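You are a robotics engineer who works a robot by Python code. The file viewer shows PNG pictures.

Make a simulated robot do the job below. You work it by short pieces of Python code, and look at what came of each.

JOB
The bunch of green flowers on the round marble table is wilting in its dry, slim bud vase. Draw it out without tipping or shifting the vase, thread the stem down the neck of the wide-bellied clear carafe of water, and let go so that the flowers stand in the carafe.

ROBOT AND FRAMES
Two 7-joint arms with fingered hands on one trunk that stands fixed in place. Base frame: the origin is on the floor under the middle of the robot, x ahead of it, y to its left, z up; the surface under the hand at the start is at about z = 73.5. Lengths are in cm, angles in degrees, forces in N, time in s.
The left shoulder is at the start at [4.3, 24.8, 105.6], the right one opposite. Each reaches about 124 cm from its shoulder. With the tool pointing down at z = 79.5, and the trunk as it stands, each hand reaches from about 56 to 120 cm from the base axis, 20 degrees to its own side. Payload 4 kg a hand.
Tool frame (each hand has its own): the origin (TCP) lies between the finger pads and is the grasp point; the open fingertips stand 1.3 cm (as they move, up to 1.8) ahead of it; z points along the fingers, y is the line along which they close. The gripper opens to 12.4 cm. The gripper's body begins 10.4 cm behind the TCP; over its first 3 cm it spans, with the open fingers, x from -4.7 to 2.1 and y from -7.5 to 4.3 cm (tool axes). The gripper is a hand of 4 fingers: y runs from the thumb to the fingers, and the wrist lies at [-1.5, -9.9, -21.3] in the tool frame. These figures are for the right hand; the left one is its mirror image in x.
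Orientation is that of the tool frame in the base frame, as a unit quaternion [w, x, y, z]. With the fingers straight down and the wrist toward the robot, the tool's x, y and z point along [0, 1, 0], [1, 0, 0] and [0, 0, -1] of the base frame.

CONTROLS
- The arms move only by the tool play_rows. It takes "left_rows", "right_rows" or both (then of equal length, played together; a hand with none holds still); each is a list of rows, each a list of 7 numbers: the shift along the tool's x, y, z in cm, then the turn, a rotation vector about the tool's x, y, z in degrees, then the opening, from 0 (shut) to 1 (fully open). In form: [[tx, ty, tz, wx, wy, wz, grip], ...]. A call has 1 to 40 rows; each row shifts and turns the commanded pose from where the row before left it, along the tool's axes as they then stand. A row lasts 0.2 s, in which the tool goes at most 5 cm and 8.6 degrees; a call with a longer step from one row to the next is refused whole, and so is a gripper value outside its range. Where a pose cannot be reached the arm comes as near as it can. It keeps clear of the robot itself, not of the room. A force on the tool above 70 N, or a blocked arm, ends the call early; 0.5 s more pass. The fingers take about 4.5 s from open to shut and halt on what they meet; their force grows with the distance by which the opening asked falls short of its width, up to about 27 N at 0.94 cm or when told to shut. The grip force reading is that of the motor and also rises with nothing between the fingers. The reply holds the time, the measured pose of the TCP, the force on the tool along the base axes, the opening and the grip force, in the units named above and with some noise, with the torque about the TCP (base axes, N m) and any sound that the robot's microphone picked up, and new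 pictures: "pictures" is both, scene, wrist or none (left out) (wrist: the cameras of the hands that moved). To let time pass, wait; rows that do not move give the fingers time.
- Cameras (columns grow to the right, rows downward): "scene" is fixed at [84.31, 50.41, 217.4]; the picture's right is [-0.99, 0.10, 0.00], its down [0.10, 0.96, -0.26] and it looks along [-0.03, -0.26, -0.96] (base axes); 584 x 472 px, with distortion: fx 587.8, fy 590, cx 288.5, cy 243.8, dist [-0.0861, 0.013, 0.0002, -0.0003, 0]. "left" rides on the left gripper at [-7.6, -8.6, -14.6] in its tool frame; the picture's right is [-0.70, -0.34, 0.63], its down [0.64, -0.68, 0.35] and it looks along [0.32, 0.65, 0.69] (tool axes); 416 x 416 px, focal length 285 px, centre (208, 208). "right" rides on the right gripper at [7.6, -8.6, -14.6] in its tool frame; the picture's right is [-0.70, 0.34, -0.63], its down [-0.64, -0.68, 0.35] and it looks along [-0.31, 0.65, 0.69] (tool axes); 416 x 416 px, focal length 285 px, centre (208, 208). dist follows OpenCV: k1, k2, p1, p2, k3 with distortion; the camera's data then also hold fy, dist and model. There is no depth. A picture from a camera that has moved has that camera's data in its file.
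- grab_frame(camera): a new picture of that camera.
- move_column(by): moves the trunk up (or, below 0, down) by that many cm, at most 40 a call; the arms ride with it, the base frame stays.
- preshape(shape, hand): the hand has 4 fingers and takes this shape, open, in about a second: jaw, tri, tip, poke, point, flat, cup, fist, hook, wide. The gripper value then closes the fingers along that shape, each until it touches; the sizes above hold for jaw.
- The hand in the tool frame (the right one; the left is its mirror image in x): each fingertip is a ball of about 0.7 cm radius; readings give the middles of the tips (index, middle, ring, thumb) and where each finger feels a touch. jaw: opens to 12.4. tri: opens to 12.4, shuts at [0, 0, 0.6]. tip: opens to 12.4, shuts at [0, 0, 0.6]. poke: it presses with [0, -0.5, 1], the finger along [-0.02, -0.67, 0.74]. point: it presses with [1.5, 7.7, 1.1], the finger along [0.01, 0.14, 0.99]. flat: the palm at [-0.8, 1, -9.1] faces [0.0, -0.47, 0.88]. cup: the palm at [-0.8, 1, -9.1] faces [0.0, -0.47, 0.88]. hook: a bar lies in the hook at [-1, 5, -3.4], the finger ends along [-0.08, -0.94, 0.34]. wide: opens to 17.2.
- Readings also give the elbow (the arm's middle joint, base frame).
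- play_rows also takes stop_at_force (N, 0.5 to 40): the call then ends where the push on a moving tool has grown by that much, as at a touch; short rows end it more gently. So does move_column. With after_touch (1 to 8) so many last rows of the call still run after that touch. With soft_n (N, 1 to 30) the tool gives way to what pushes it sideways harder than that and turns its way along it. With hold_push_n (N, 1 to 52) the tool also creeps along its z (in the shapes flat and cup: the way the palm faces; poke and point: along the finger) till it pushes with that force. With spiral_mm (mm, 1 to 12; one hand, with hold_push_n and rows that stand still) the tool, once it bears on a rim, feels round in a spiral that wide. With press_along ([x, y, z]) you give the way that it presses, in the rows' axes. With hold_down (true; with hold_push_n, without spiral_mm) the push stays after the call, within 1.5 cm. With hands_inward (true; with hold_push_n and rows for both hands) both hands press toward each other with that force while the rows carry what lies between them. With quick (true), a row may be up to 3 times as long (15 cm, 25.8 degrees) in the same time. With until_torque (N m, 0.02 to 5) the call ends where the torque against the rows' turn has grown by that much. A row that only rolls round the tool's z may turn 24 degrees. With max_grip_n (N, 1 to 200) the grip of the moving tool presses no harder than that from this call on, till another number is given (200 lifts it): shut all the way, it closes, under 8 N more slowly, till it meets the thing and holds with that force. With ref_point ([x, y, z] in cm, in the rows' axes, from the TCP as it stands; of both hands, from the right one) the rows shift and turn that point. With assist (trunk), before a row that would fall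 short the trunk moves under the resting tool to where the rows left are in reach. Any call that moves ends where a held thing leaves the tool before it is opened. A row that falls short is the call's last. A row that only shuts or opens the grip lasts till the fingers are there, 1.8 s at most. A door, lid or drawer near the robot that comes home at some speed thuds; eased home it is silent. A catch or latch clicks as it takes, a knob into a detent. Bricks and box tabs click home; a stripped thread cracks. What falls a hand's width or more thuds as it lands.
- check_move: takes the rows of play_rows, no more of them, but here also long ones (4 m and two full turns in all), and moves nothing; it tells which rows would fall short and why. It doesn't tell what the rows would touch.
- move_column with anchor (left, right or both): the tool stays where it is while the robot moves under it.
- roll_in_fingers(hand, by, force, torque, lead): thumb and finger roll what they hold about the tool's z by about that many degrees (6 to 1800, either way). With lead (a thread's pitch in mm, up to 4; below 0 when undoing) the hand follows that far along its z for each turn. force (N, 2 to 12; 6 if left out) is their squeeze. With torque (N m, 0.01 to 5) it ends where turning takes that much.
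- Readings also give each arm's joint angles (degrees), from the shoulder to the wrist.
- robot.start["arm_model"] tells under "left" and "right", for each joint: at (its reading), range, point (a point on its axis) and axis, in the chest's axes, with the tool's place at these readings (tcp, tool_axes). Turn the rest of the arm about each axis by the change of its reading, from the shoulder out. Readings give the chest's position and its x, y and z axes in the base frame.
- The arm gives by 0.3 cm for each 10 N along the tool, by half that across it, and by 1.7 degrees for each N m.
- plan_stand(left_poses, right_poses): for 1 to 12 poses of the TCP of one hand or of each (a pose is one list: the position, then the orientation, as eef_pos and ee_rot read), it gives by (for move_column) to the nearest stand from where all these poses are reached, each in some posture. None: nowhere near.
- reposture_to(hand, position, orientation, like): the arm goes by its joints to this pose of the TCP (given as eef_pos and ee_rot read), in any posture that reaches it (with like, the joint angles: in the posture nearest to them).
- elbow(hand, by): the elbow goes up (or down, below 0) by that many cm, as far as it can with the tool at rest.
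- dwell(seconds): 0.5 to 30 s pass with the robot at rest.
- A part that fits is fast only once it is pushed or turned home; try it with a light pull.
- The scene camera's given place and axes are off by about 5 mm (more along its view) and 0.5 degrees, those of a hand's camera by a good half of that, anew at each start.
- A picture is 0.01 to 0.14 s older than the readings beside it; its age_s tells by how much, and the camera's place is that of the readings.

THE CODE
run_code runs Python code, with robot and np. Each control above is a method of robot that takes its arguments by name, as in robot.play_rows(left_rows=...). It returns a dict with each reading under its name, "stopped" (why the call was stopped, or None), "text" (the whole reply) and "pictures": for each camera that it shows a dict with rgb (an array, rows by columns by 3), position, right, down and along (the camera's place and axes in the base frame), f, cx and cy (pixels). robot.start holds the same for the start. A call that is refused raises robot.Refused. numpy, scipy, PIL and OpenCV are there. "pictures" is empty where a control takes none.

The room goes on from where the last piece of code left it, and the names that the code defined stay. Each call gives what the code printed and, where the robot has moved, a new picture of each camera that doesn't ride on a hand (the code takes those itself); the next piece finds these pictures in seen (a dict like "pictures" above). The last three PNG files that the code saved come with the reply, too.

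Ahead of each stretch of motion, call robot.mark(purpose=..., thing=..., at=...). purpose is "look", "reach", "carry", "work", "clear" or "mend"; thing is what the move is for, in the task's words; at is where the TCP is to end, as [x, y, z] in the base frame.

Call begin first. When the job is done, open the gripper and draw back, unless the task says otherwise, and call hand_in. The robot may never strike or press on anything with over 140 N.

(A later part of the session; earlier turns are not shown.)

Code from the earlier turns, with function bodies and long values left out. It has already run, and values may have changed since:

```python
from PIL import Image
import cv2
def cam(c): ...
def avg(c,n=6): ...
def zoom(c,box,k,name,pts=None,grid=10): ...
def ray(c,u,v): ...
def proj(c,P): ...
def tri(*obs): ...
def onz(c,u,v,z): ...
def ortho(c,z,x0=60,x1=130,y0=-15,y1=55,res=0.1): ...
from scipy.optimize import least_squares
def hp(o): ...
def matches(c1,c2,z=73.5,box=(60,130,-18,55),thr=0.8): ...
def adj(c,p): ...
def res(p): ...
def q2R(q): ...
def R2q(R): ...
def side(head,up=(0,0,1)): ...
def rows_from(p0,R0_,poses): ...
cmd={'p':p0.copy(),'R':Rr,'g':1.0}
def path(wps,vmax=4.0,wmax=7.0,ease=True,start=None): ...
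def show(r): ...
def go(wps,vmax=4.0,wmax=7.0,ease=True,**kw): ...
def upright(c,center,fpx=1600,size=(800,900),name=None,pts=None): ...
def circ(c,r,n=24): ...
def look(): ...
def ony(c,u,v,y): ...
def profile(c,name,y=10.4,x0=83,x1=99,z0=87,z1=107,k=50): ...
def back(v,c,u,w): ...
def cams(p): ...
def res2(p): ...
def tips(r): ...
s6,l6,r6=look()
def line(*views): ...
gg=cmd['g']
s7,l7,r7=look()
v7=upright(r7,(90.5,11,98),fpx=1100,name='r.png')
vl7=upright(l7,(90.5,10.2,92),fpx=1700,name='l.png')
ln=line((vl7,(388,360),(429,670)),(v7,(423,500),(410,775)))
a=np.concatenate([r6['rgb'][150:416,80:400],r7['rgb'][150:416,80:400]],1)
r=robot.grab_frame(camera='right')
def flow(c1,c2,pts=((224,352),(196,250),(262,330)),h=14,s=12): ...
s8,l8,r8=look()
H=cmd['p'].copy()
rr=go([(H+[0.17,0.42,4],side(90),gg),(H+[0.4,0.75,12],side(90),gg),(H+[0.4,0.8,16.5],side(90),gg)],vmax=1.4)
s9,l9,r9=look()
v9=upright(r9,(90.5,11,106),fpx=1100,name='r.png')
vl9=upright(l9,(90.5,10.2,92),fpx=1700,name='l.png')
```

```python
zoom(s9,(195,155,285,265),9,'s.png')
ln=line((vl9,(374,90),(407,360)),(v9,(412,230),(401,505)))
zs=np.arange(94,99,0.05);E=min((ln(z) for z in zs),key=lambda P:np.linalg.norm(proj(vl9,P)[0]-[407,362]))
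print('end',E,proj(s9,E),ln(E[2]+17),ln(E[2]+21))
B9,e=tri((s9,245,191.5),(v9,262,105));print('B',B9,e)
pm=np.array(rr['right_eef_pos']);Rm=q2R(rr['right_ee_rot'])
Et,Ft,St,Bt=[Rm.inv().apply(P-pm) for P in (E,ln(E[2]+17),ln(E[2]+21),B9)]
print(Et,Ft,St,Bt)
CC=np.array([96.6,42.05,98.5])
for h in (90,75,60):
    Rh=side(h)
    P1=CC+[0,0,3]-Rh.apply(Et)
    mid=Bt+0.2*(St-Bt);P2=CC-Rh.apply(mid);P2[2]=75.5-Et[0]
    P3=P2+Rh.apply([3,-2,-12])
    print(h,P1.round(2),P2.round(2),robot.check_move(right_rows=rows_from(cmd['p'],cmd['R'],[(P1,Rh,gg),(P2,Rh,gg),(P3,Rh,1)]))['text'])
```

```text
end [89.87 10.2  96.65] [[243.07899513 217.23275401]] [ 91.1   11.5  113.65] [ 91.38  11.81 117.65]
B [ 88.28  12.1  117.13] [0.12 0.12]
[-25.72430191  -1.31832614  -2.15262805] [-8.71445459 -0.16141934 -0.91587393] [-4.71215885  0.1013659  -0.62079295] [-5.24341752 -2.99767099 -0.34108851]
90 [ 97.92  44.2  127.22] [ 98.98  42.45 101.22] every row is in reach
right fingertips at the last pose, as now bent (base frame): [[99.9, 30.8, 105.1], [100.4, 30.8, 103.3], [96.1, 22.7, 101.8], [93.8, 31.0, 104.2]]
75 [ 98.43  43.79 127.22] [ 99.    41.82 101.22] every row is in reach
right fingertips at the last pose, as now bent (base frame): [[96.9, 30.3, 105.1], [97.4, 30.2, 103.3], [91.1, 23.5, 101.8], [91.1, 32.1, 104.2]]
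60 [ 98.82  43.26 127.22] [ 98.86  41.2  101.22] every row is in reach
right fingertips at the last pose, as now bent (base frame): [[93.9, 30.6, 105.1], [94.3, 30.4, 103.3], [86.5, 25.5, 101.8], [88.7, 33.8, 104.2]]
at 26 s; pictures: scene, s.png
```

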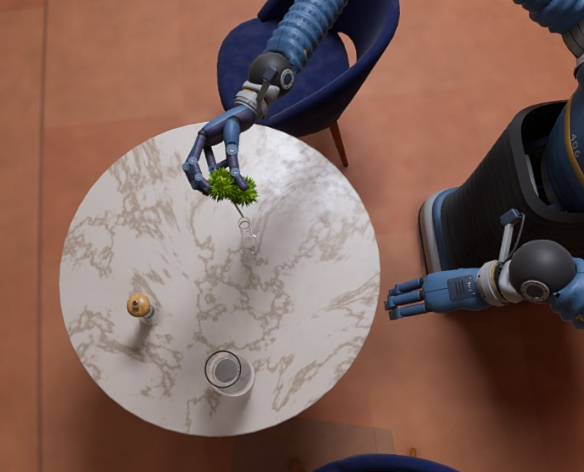

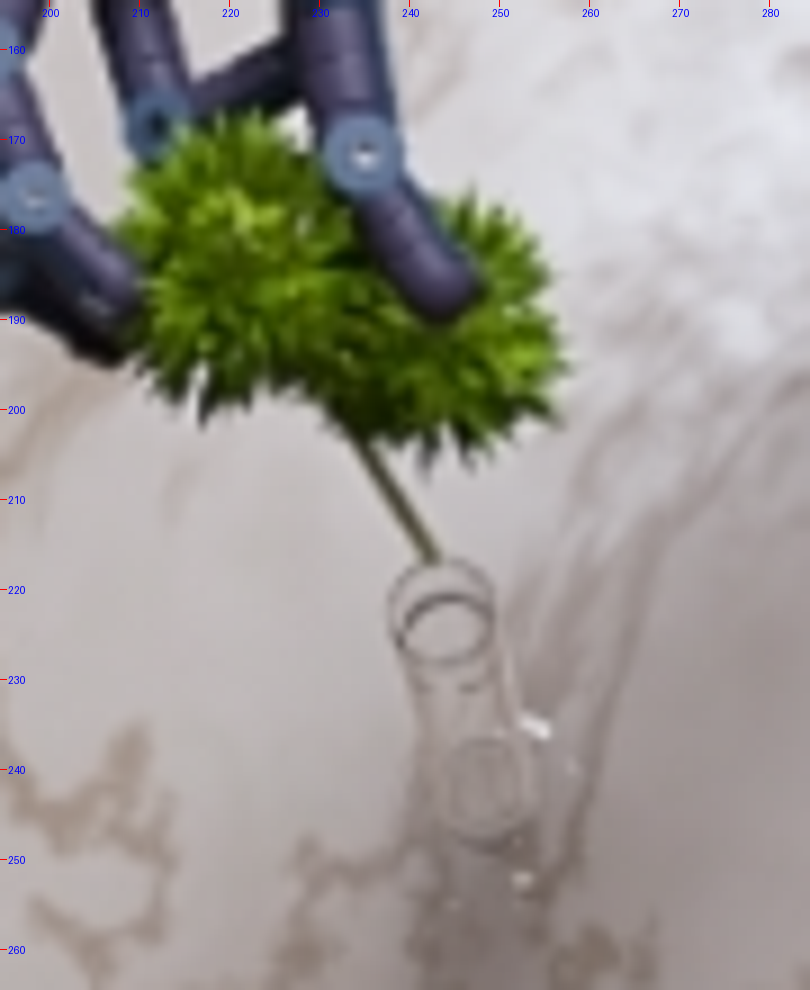

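```python
Rh=side(75);P1=CC+[0,0,3]-Rh.apply(Et)
robot.mark(purpose='carry',thing='bunch of green flowers, to the carafe',at=list(map(float,P1)))
Pm=cmd['p']+0.5*(P1-cmd['p']);Pm[2]=126.6
rr=go([(Pm,side(82.5),gg),(P1,Rh,gg)],vmax=2.4)
s10,l10,r10=look();print(flow(r9,r10))
pm=np.array(rr['right_eef_pos']);Rm=q2R(rr['right_ee_rot']);Q=pm+Rm.apply(np.array([Et,Ft,St,Bt]));print(Q)
v10=upright(r10,(96.6,42,110),fpx=1000,name='r.png',pts=np.r_[Q,circ(CC,3.6)])
vl10=upright(l10,(96.6,42,96),fpx=1300,name='l.png',pts=np.r_[Q,circ(CC,3.6)]);
```

```text
15 rows
stopped None
clock 29.1
right_eef_pos [98.42, 43.87, 127.13]
right_ee_rot [-0.431, 0.561, 0.43, 0.561]
right_force [-0.2, -0.9, -0.8]
right_moment [-0.01, -0.01, -0.02]
right_grip_width 4.77
right_grip_force 3.8
right_fingertips [[0.93, 3.1, 0.55], [-0.89, 3.66, 0.49], [-2.39, -0.76, -7.6], [0.0, -2.94, 0.66]]
right_joint angles [130.0, -15.9, -129.3, 44.4, 16.2, -10.4, -141.2]
right_elbow [47.96, -7.76, 128.77]
left_eef_pos [58.01, 35.22, 119.35]
right_touch [[0.53, 2.55, 0.29], [-0.87, 3.09, 0.41], None, [-0.01, -1.08, -1.45]]
right joints allow a turn about the tool's z of [0.0, -70.0]
stops so far 1
[[1.14, -1.68, 0.85], [0.29, -1.26, 0.75], [1.13, -0.95, 0.69]]
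[[ 96.56742238  42.16066738 101.4053496 ]
 [ 98.01958854  43.03686301 118.41494673]
 [ 98.35322339  43.24940733 122.41719769]
 [ 95.43164958  44.32207102 121.88965712]]
at 29 s; pictures: scene, r.png, l.png
```

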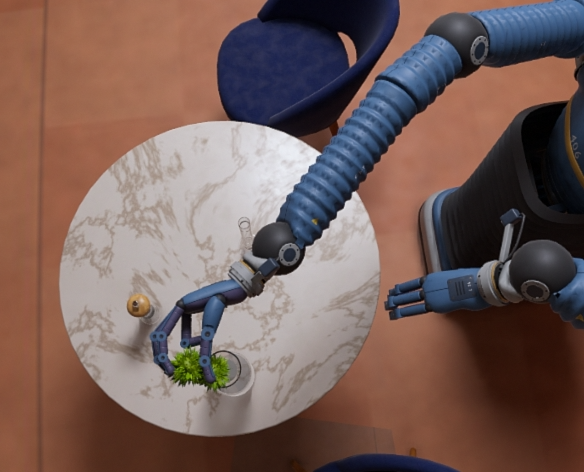

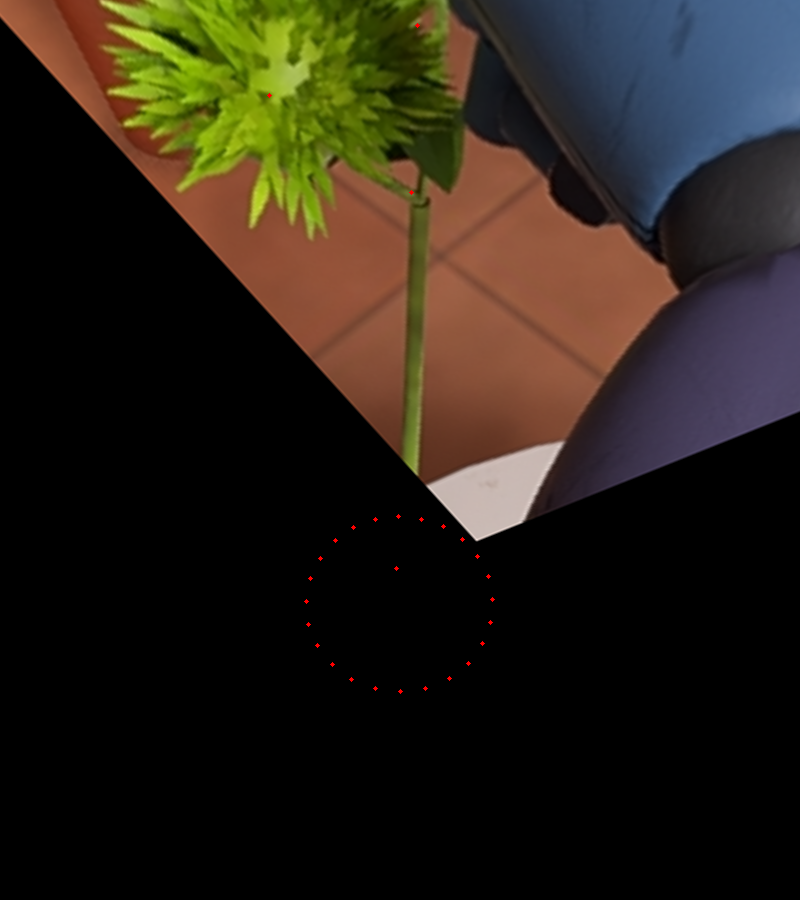

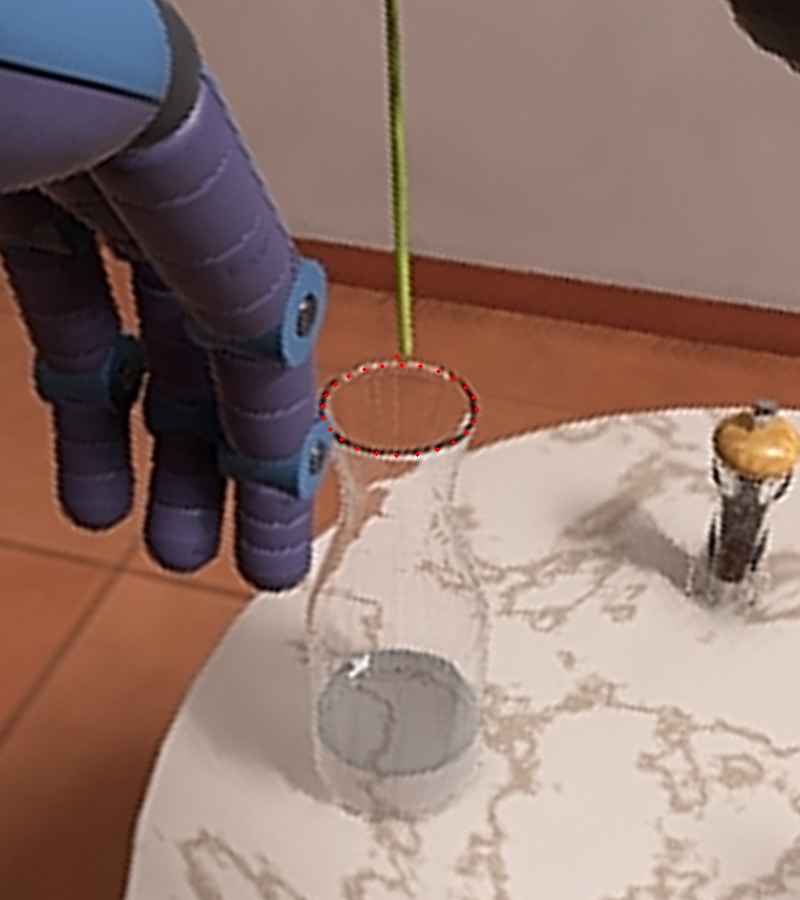

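```python
ln=line((vl10,(393,10),(406,350)),(v10,(420,210),(411,470)))
print(ln(101.5),ln(118.5),ln(122.5))
gg=0.32
P2=np.array([98.65,42.1,107.5])
robot.mark(purpose='carry',thing='stem of the green flowers, down the neck of the carafe',at=[98.65,42.1,102.0])
rr=go([(P2,Rh,gg)],vmax=1.8)
s11,l11,r11=look();print(flow(r10,r11))
pm=np.array(rr['right_eef_pos']);Rm=q2R(rr['right_ee_rot']);Q=pm+Rm.apply(np.array([Et,Ft,St,Bt]));print(Q)
v11=upright(r11,(96.6,42,101),fpx=1100,name='r.png',pts=np.r_[Q,circ(CC,3.6)])
vl11=upright(l11,(96.6,42,93),fpx=1600,name='l.png',pts=Q);
zoom(s11,(170,320,270,410),9,'s.png',pts=proj(s11,circ([96.6,42.05,102.5],3.3)))
```

```text
[ 96.73  41.75 101.5 ] [ 98.07  42.8  118.5 ] [ 98.39  43.05 122.5 ]
12 rows
stopped None
clock 32.0
right_eef_pos [98.45, 41.95, 107.46]
right_ee_rot [-0.431, 0.561, 0.43, 0.561]
right_force [-0.1, -0.2, -0.5]
right_moment [-0.03, 0.03, 0.04]
right_grip_width 5.0
right_grip_force 4.0
right_fingertips [[0.87, 2.99, 0.44], [-0.89, 3.66, 0.49], [-2.39, -0.76, -7.6], [0.0, -2.94, 0.66]]
right_joint angles [108.1, -6.4, -105.2, 54.7, -4.0, -22.4, -158.0]
right_elbow [55.03, -15.87, 112.43]
left_eef_pos [58.01, 35.24, 119.37]
right_touch [None, [-0.92, 3.13, 0.26], None, [0.04, -1.21, -1.4]]
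right joints allow a turn about the tool's z of [20.0, -80.0]
stops so far 1
[[0.73, 0.96, 0.92], [0.01, 1.06, 0.87], [-0.02, 0.88, 0.86]]
[[ 96.59742238  40.24066738  81.7353496 ]
 [ 98.04958854  41.11686301  98.74494673]
 [ 98.38322339  41.32940733 102.74719769]
 [ 95.46164958  42.40207102 102.21965712]]
at 32 s; pictures: scene, r.png, l.png, s.png
```

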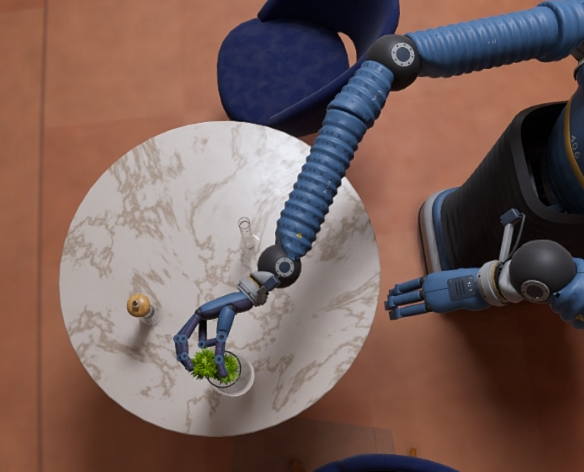

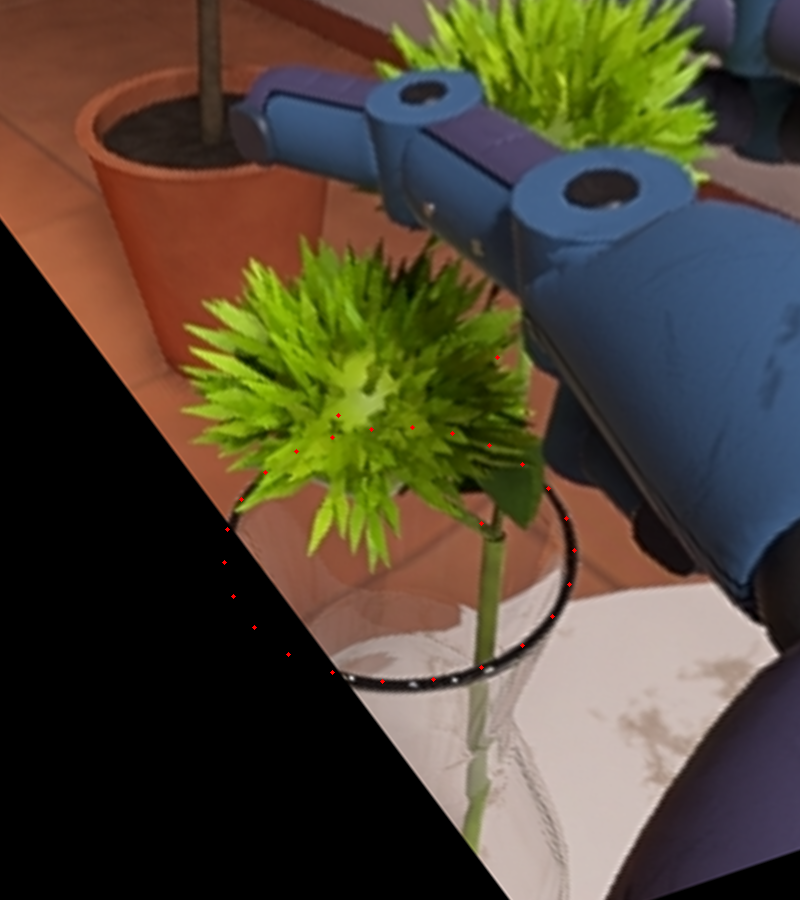

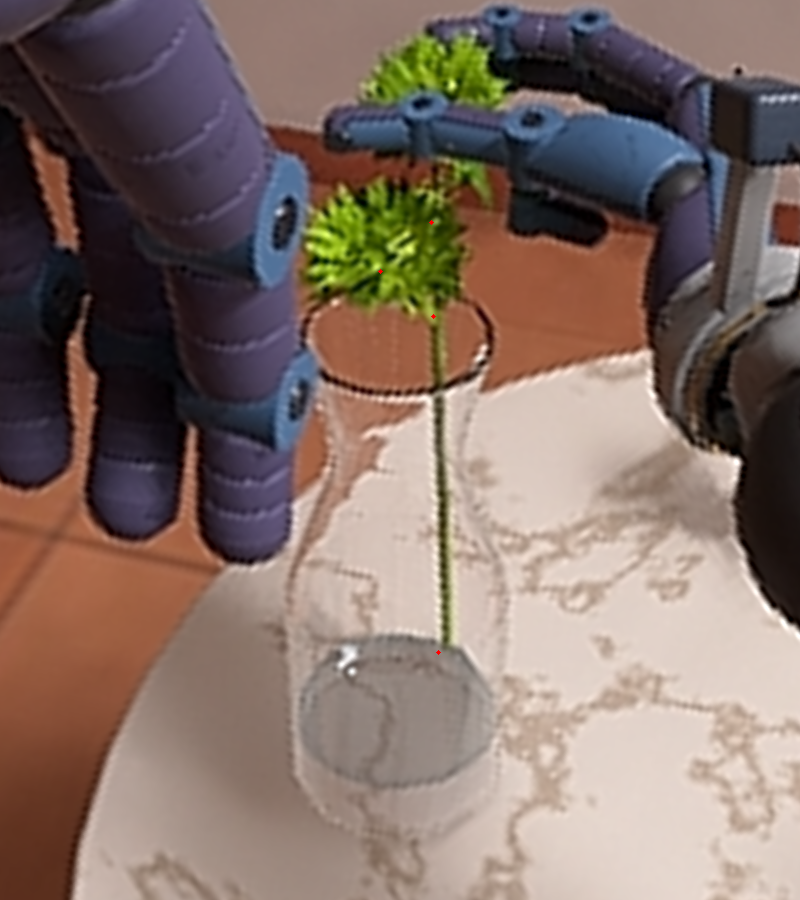

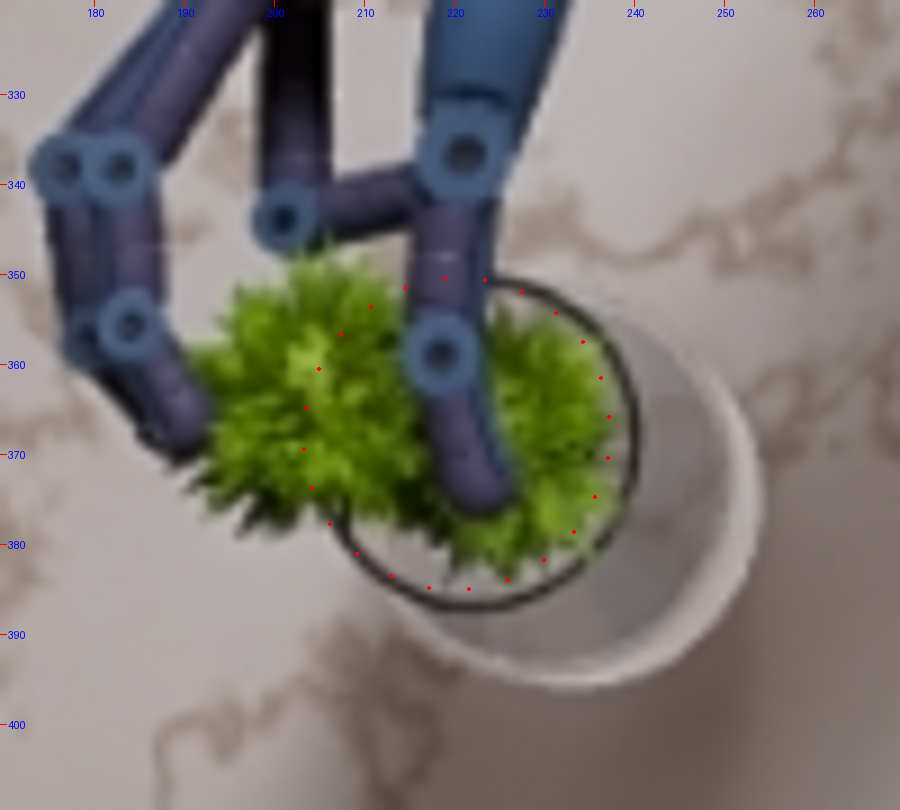

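```python
robot.mark(purpose='carry',thing='stem of the green flowers, down the neck of the carafe',at=[98.8,42.1,102.0])
rr=go([((98.8,42.1,102.0),Rh,gg)],vmax=0.45,ease=False,stop_at_force=1.5)
s12,l12,r12=look();print(flow(r11,r12))
pm=np.array(rr['right_eef_pos']);Rm=q2R(rr['right_ee_rot']);Q=pm+Rm.apply(np.array([Et,Ft,St,Bt]));print(Q)
v12=upright(r12,(96.6,42,98),fpx=1100,name='r.png')
vl12=upright(l12,(96.6,42,93),fpx=1600,name='l.png',pts=Q);
zoom(s12,(170,320,270,410),9,'s.png')
```

```text
13 rows
stopped stopped in row 11 (right hand): the force on the tool changed by as much as was asked; the commanded pose now lies on the row's line, as far along as the tool got
clock 34.7
right_eef_pos [98.61, 42.17, 103.69]
right_ee_rot [-0.43, 0.561, 0.431, 0.56]
right_force [0.9, -0.8, -0.5]
right_moment [-0.02, -0.02, 0.0]
right_grip_width 4.97
right_grip_force 4.1
right_fingertips [[0.87, 2.99, 0.44], [-0.87, 3.52, 0.54], [-2.39, -0.76, -7.6], [0.0, -2.94, 0.66]]
right_joint angles [104.1, -6.3, -103.1, 54.2, -8.8, -22.7, -157.8]
right_elbow [55.45, -15.56, 109.08]
left_eef_pos [58.02, 35.25, 119.36]
right_touch [None, [-0.91, 3.16, 0.33], None, [-0.08, -1.18, -1.37]]
right joints allow a turn about the tool's z of [30.0, -70.0]
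stops so far 1
stopped in row 11 (right hand) the force on the tool changed by as much as was asked; the commanded pose now lies on the row's line, as far along as the tool got
[[-2.5, 2.75, 0.85], [2.44, -0.23, 0.71], [-0.39, 4.94, 0.54]]
[[96.77437221 40.37919777 77.96967734]
 [98.21554957 41.30946003 94.97733796]
 [98.54659332 41.53471891 98.97910863]
 [95.62441444 42.60321666 98.44648952]]
at 35 s; pictures: scene, r.png, l.png, s.png
```

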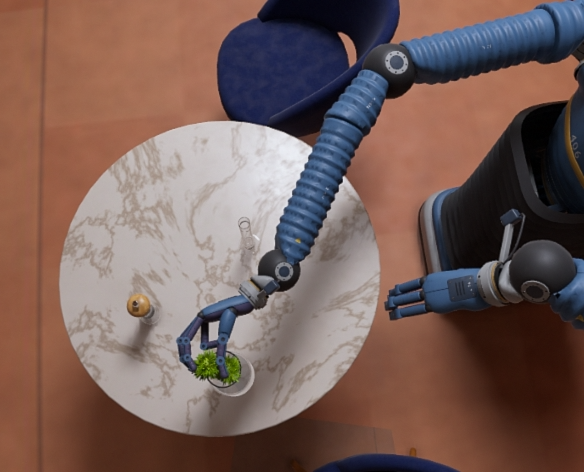

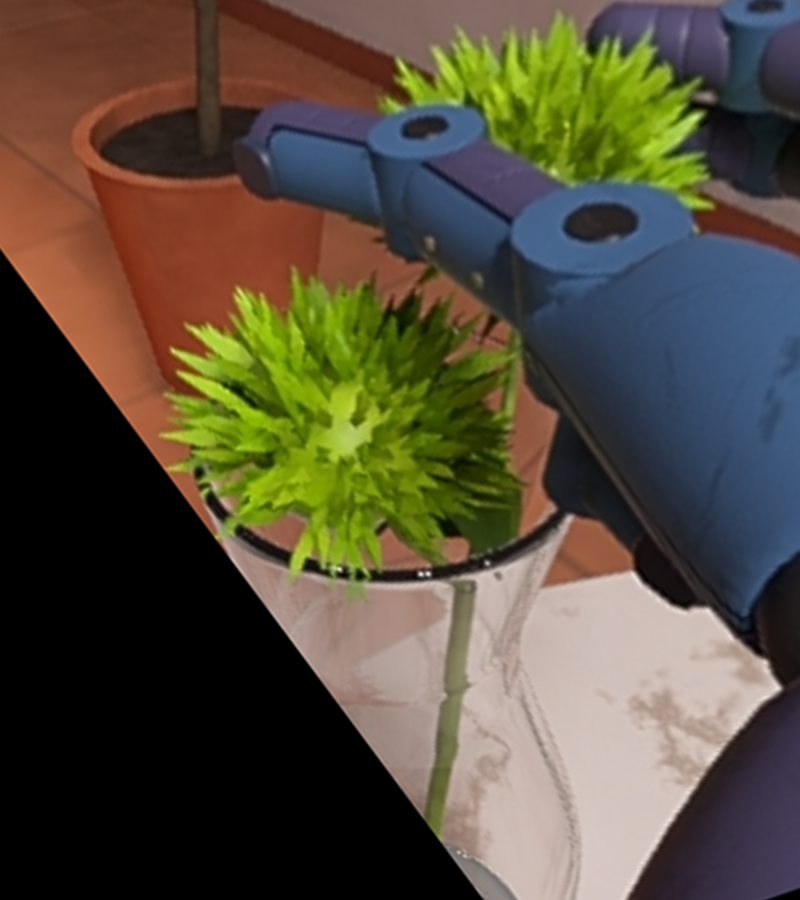

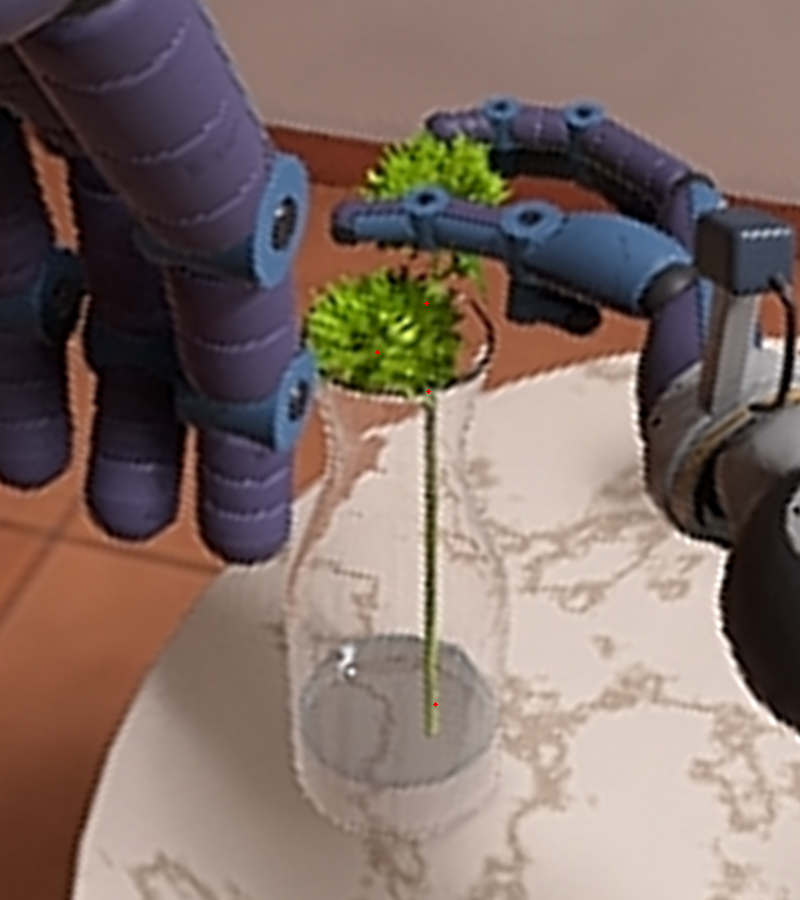

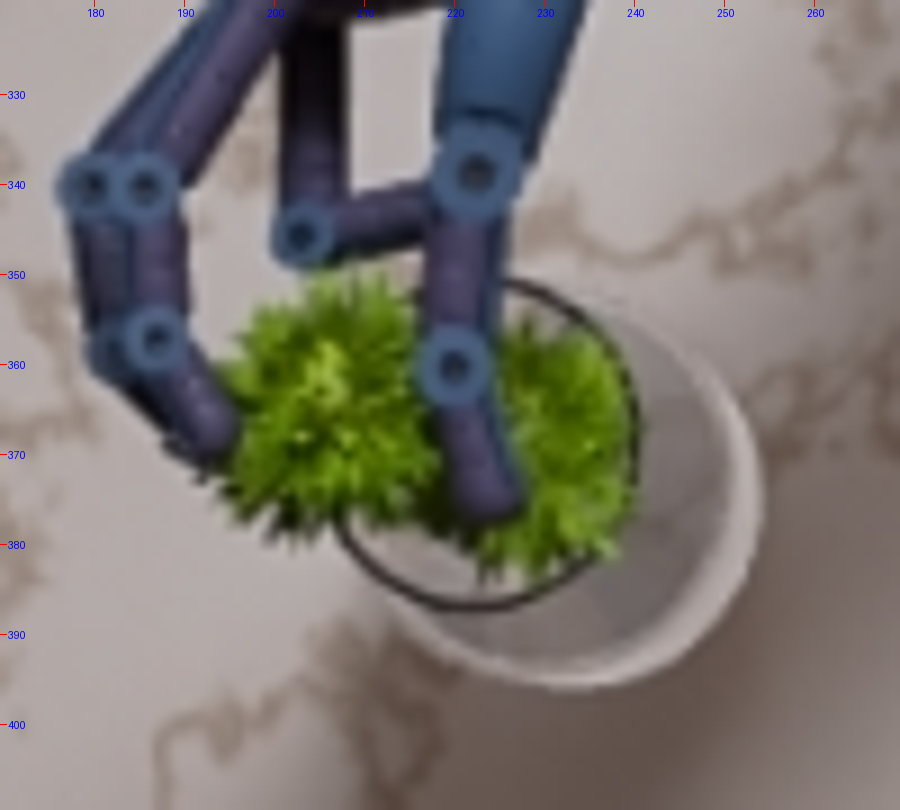

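```python
stop_read=rr
rr=robot.dwell(seconds=1.0);show(rr)
ln=line((vl12,(431,410),(430,730)),(v12,(464,585),(436,830)))
zs=np.arange(75,81,0.05);E=min((ln(z) for z in zs),key=lambda P:np.linalg.norm(proj(vl12,P)[0]-[430,736]))
print('end',E,ln(93.3),ln(95),ln(98.5))
print('B',tri((s12,225.5,368.5),(v12,345,425),(vl12,382,335)))
print('leaf tip',tri((vl11,489,203),(v11,545,470)))
zoom(r12,(150,270,330,416),6,'r.png')
upright(l12,(96.6,42,98),fpx=4000,name='l.png');
upright(l12,(96.6,42,78),fpx=5000,name='l2.png');
```

```text
stopped None
clock 35.7
right_eef_pos [98.61, 42.16, 103.7]
right_ee_rot [-0.43, 0.561, 0.431, 0.56]
right_force [-0.7, -0.3, 0.7]
right_moment [0.01, -0.03, 0.0]
right_grip_width 4.95
right_grip_force 4.3
right_fingertips [[0.87, 2.99, 0.44], [-0.87, 3.52, 0.54], [-2.39, -0.76, -7.6], [0.0, -2.94, 0.66]]
right_joint angles [104.1, -6.3, -103.0, 54.2, -8.9, -22.7, -157.8]
right_elbow [55.45, -15.56, 109.08]
left_eef_pos [58.02, 35.24, 119.36]
left_mean force [0.07, -0.32, 0.02]
right_mean force [0.28, -0.05, -0.2]
right_touch [None, [-0.92, 3.09, 0.29], None, [-0.14, -1.06, -1.4]]
stops so far 1
end [95.61 40.27 77.1 ] [97.32 40.92 93.3 ] [97.5  40.99 95.  ] [97.87 41.13 98.5 ]
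B (array([95.76, 42.28, 99.07]), array([0.27, 0.23, 0.2 ]))
leaf tip (array([ 95.81,  38.08, 104.78]), array([0.83, 0.83]))
at 36 s; pictures: scene, r.png, l.png, l2.png
```

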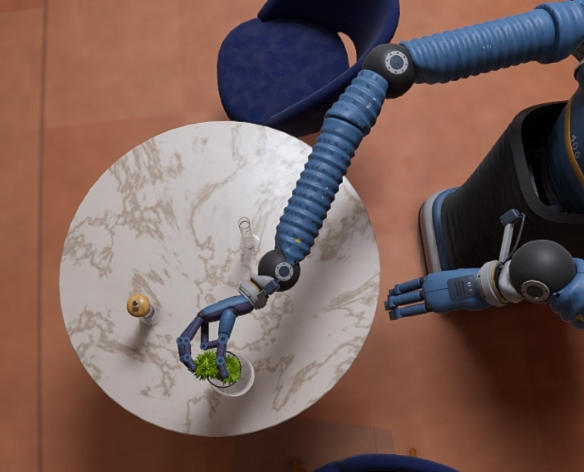

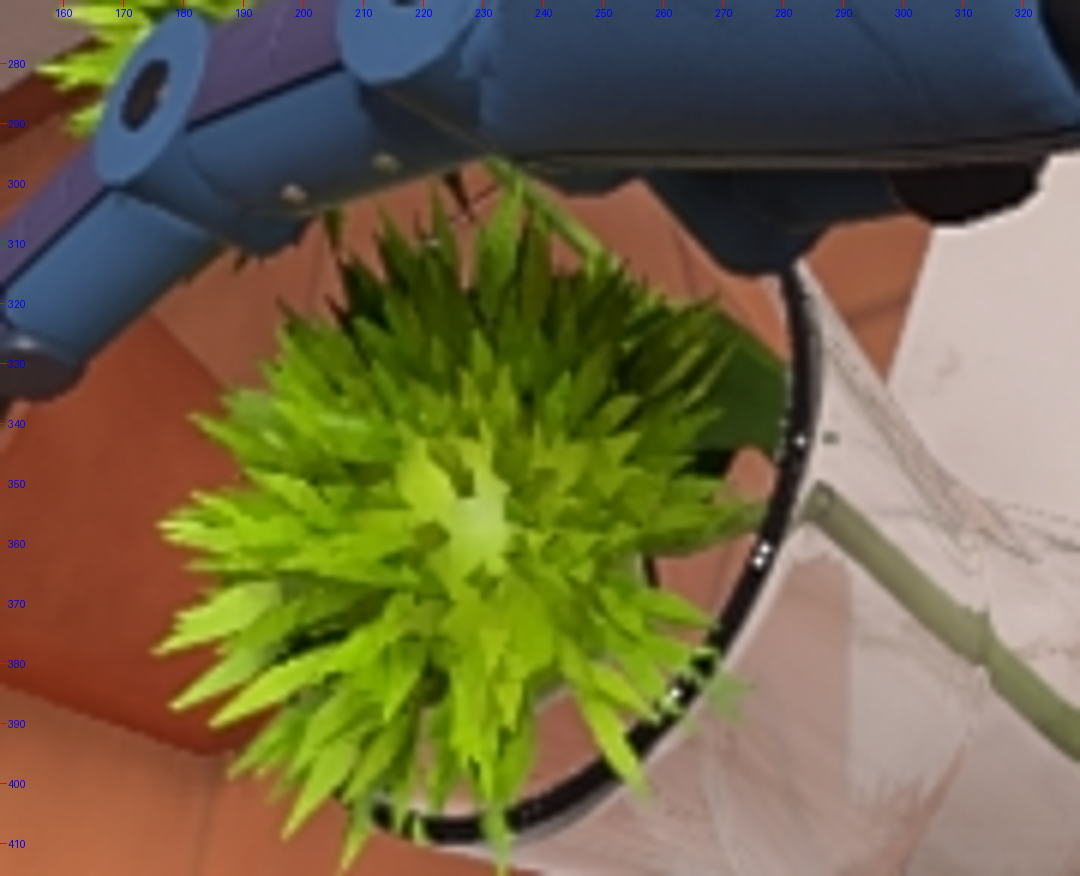

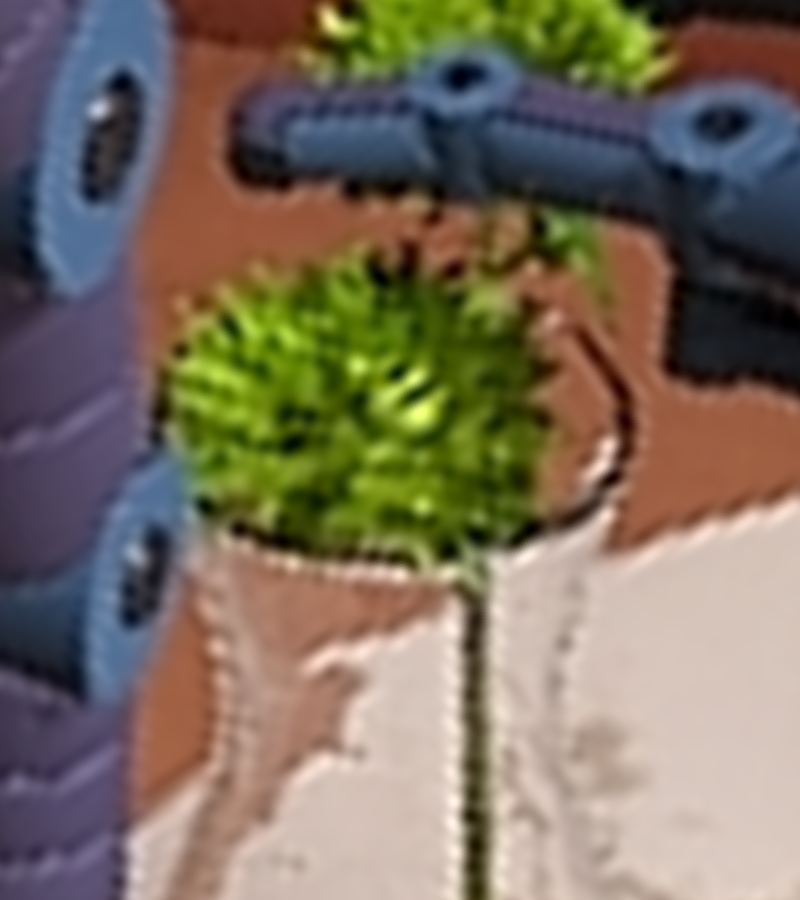

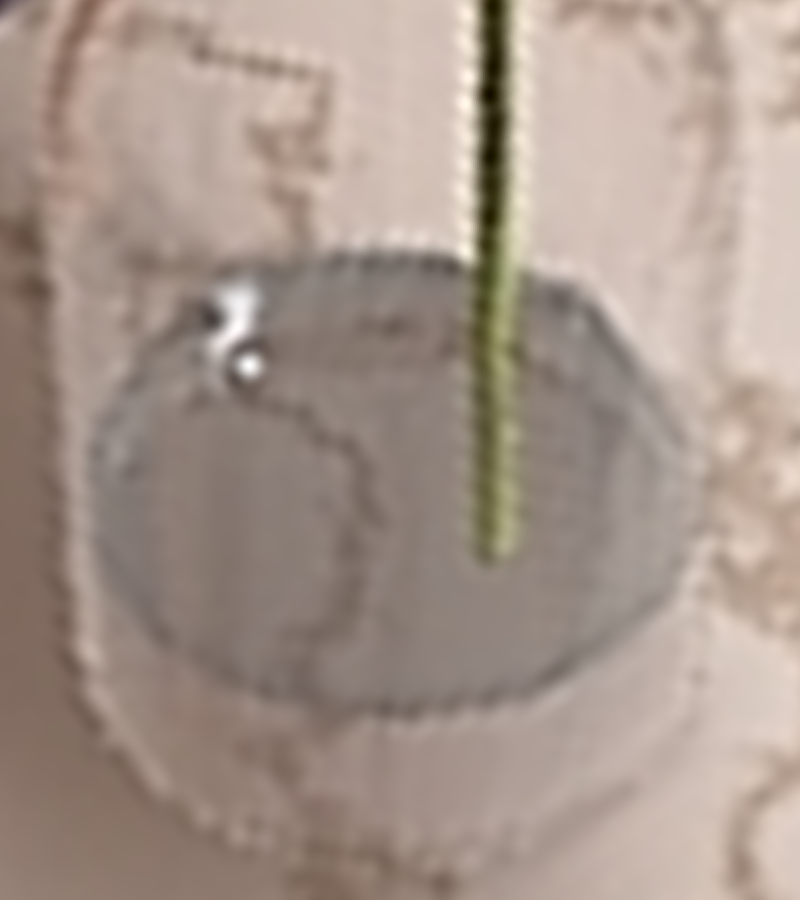

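```python
P=cmd['p']+[0.2,0.4,-1.7]
robot.mark(purpose='carry',thing='stem of the green flowers, down into the water of the carafe',at=list(map(float,P)))
rr=go([(cmd['p']+[0.12,0.28,-0.5],cmd['R'],gg),(P,cmd['R'],gg)],vmax=0.25,ease=False,stop_at_force=2.2)
s13,l13,r13=look();print(flow(r12,r13))
v13=upright(r13,(96.6,42,98),fpx=1100,name='r.png')
vl13=upright(l13,(96.6,42,93),fpx=1600,name='l.png');
zoom(s13,(170,320,270,410),9,'s.png')
```

```text
8 rows
stopped stopped in row 6 (right hand): the force on the tool changed by as much as was asked; the commanded pose now lies on the row's line, as far along as the tool got
clock 37.3
right_eef_pos [98.78, 42.19, 103.25]
right_ee_rot [-0.431, 0.562, 0.43, 0.56]
right_force [0.2, -0.6, 1.1]
right_moment [-0.02, 0.03, -0.01]
right_grip_width 4.81
right_grip_force 3.4
right_fingertips [[0.87, 2.99, 0.44], [-0.92, 3.59, 0.46], [-2.39, -0.76, -7.6], [0.12, -2.96, 0.66]]
right_joint angles [103.6, -6.9, -103.0, 53.3, -9.3, -22.5, -157.5]
right_elbow [55.54, -15.17, 108.7]
left_eef_pos [58.03, 35.24, 119.35]
right_touch [None, [-0.91, 3.16, 0.36], None, [0.01, -1.07, -1.4]]
right joints allow a turn about the tool's z of [30.0, -70.0]
stops so far 1
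stopped in row 6 (right hand) the force on the tool changed by as much as was asked; the commanded pose now lies on the row's line, as far along as the tool got
[[-1.73, -1.89, 0.9], [-0.78, -2.08, 0.81], [-0.75, -0.83, 0.8]]
at 37 s; pictures: scene, r.png, l.png, s.png
```

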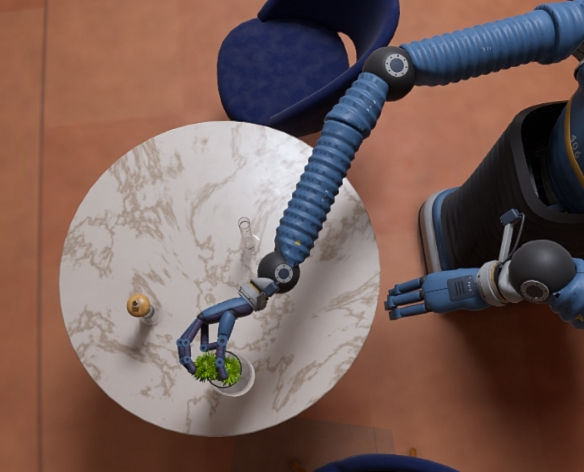

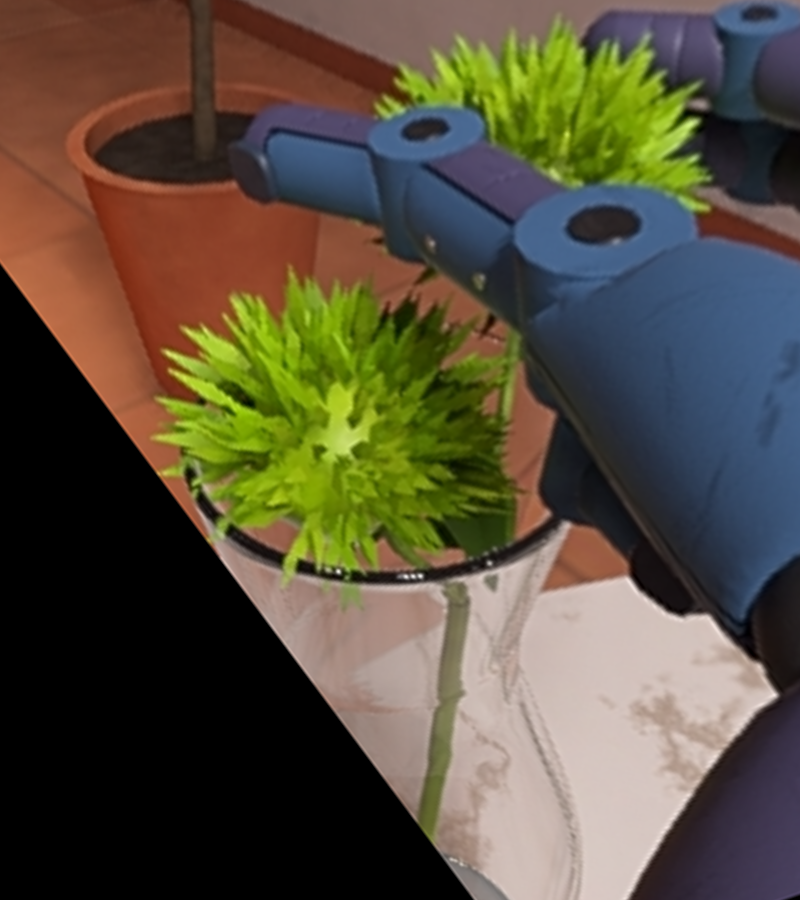

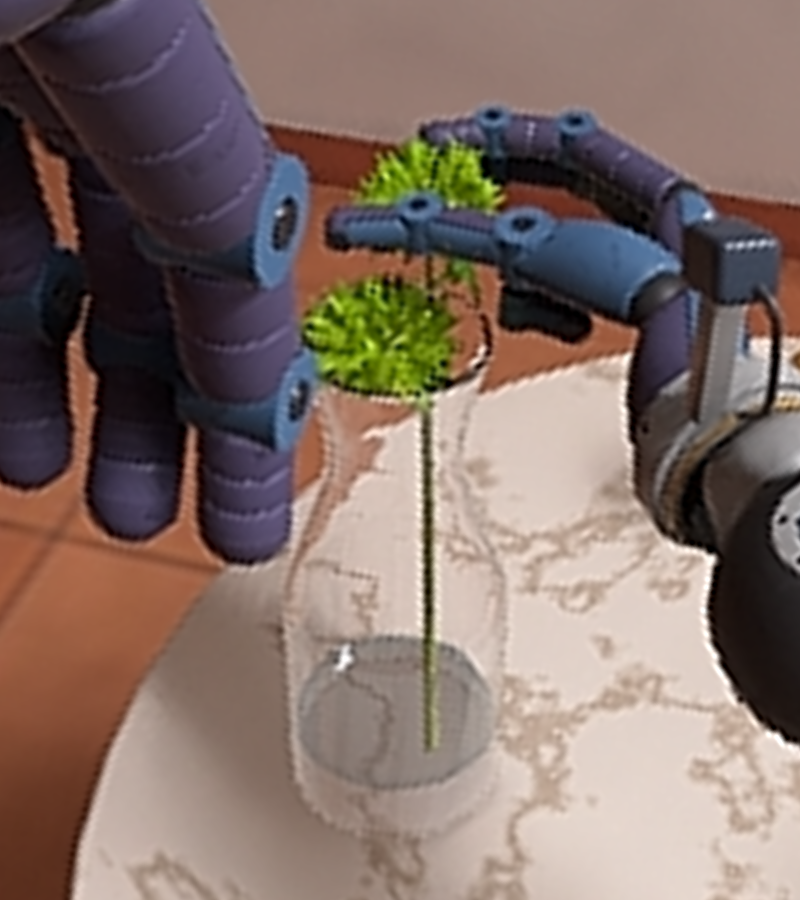

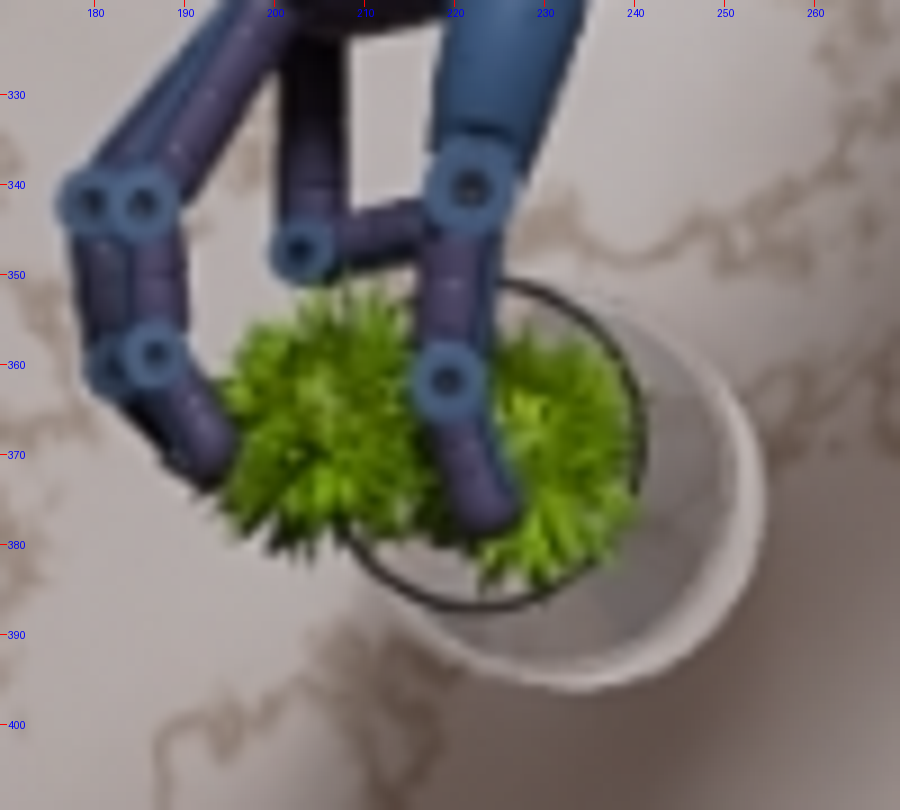

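```python
rr=robot.dwell(seconds=2.0);show(rr)
s14,l14,r14=look();print(flow(r13,r14))
def rimfit(c,angs=np.r_[-70:10:5,65:110:5]):
    g=cv2.cvtColor(c['rgb'],cv2.COLOR_RGB2GRAY).astype(np.float32);pts=[]
    from scipy.ndimage import map_coordinates as mc
    for a in np.radians(angs):
        rs=np.arange(16.2,19.6,0.05);v=mc(g,[368.6+rs*np.sin(a),222.4+rs*np.cos(a)],order=3);k=rs[np.argmin(v)];pts.append([222.4+k*np.cos(a),368.6+k*np.sin(a)])
    W=np.array([onz(c,*p,98.5)[:2] for p in pts])
    return least_squares(lambda q:np.linalg.norm(W-q,axis=1)-3.56,[96.6,42],loss='soft_l1',f_scale=.05).x.round(2)
print([rimfit(c) for c in (s9,s11,s12,s13,s14)])
a=[upright(c,(96.6,42,86),fpx=2000,size=(400,900))['rgb'] for c in (l11,l12,l14)]
Image.fromarray(np.concatenate(a,1)).save('l.png')
zoom(r14,(150,270,330,416),6,'r.png')
```

```text
stopped None
clock 39.3
right_eef_pos [98.78, 42.18, 103.26]
right_ee_rot [-0.431, 0.562, 0.43, 0.56]
right_force [-0.1, -0.4, 2.7]
right_moment [-0.04, 0.08, -0.01]
right_grip_width 4.79
right_grip_force 4.0
right_fingertips [[0.87, 2.99, 0.44], [-0.92, 3.59, 0.46], [-2.39, -0.76, -7.6], [-0.01, -3.01, 0.68]]
right_joint angles [103.6, -6.9, -103.1, 53.3, -9.3, -22.4, -157.5]
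right_elbow [55.54, -15.17, 108.7]
left_eef_pos [58.01, 35.23, 119.37]
left_mean force [-0.12, 0.02, 0.0]
right_mean force [0.21, -0.33, 2.09]
right_touch [None, [-0.9, 3.15, 0.26], None, [-0.05, -1.12, -1.41]]
stops so far 1
[[0.1, 0.27, 0.95], [0.0, 0.19, 0.94], [0.49, 0.45, 0.91]]
[array([96.61, 42.04]), array([96.61, 42.04]), array([96.62, 42.04]), array([96.52, 42.08]), array([96.52, 42.08])]
at 39 s; pictures: scene, l.png, r.png
```

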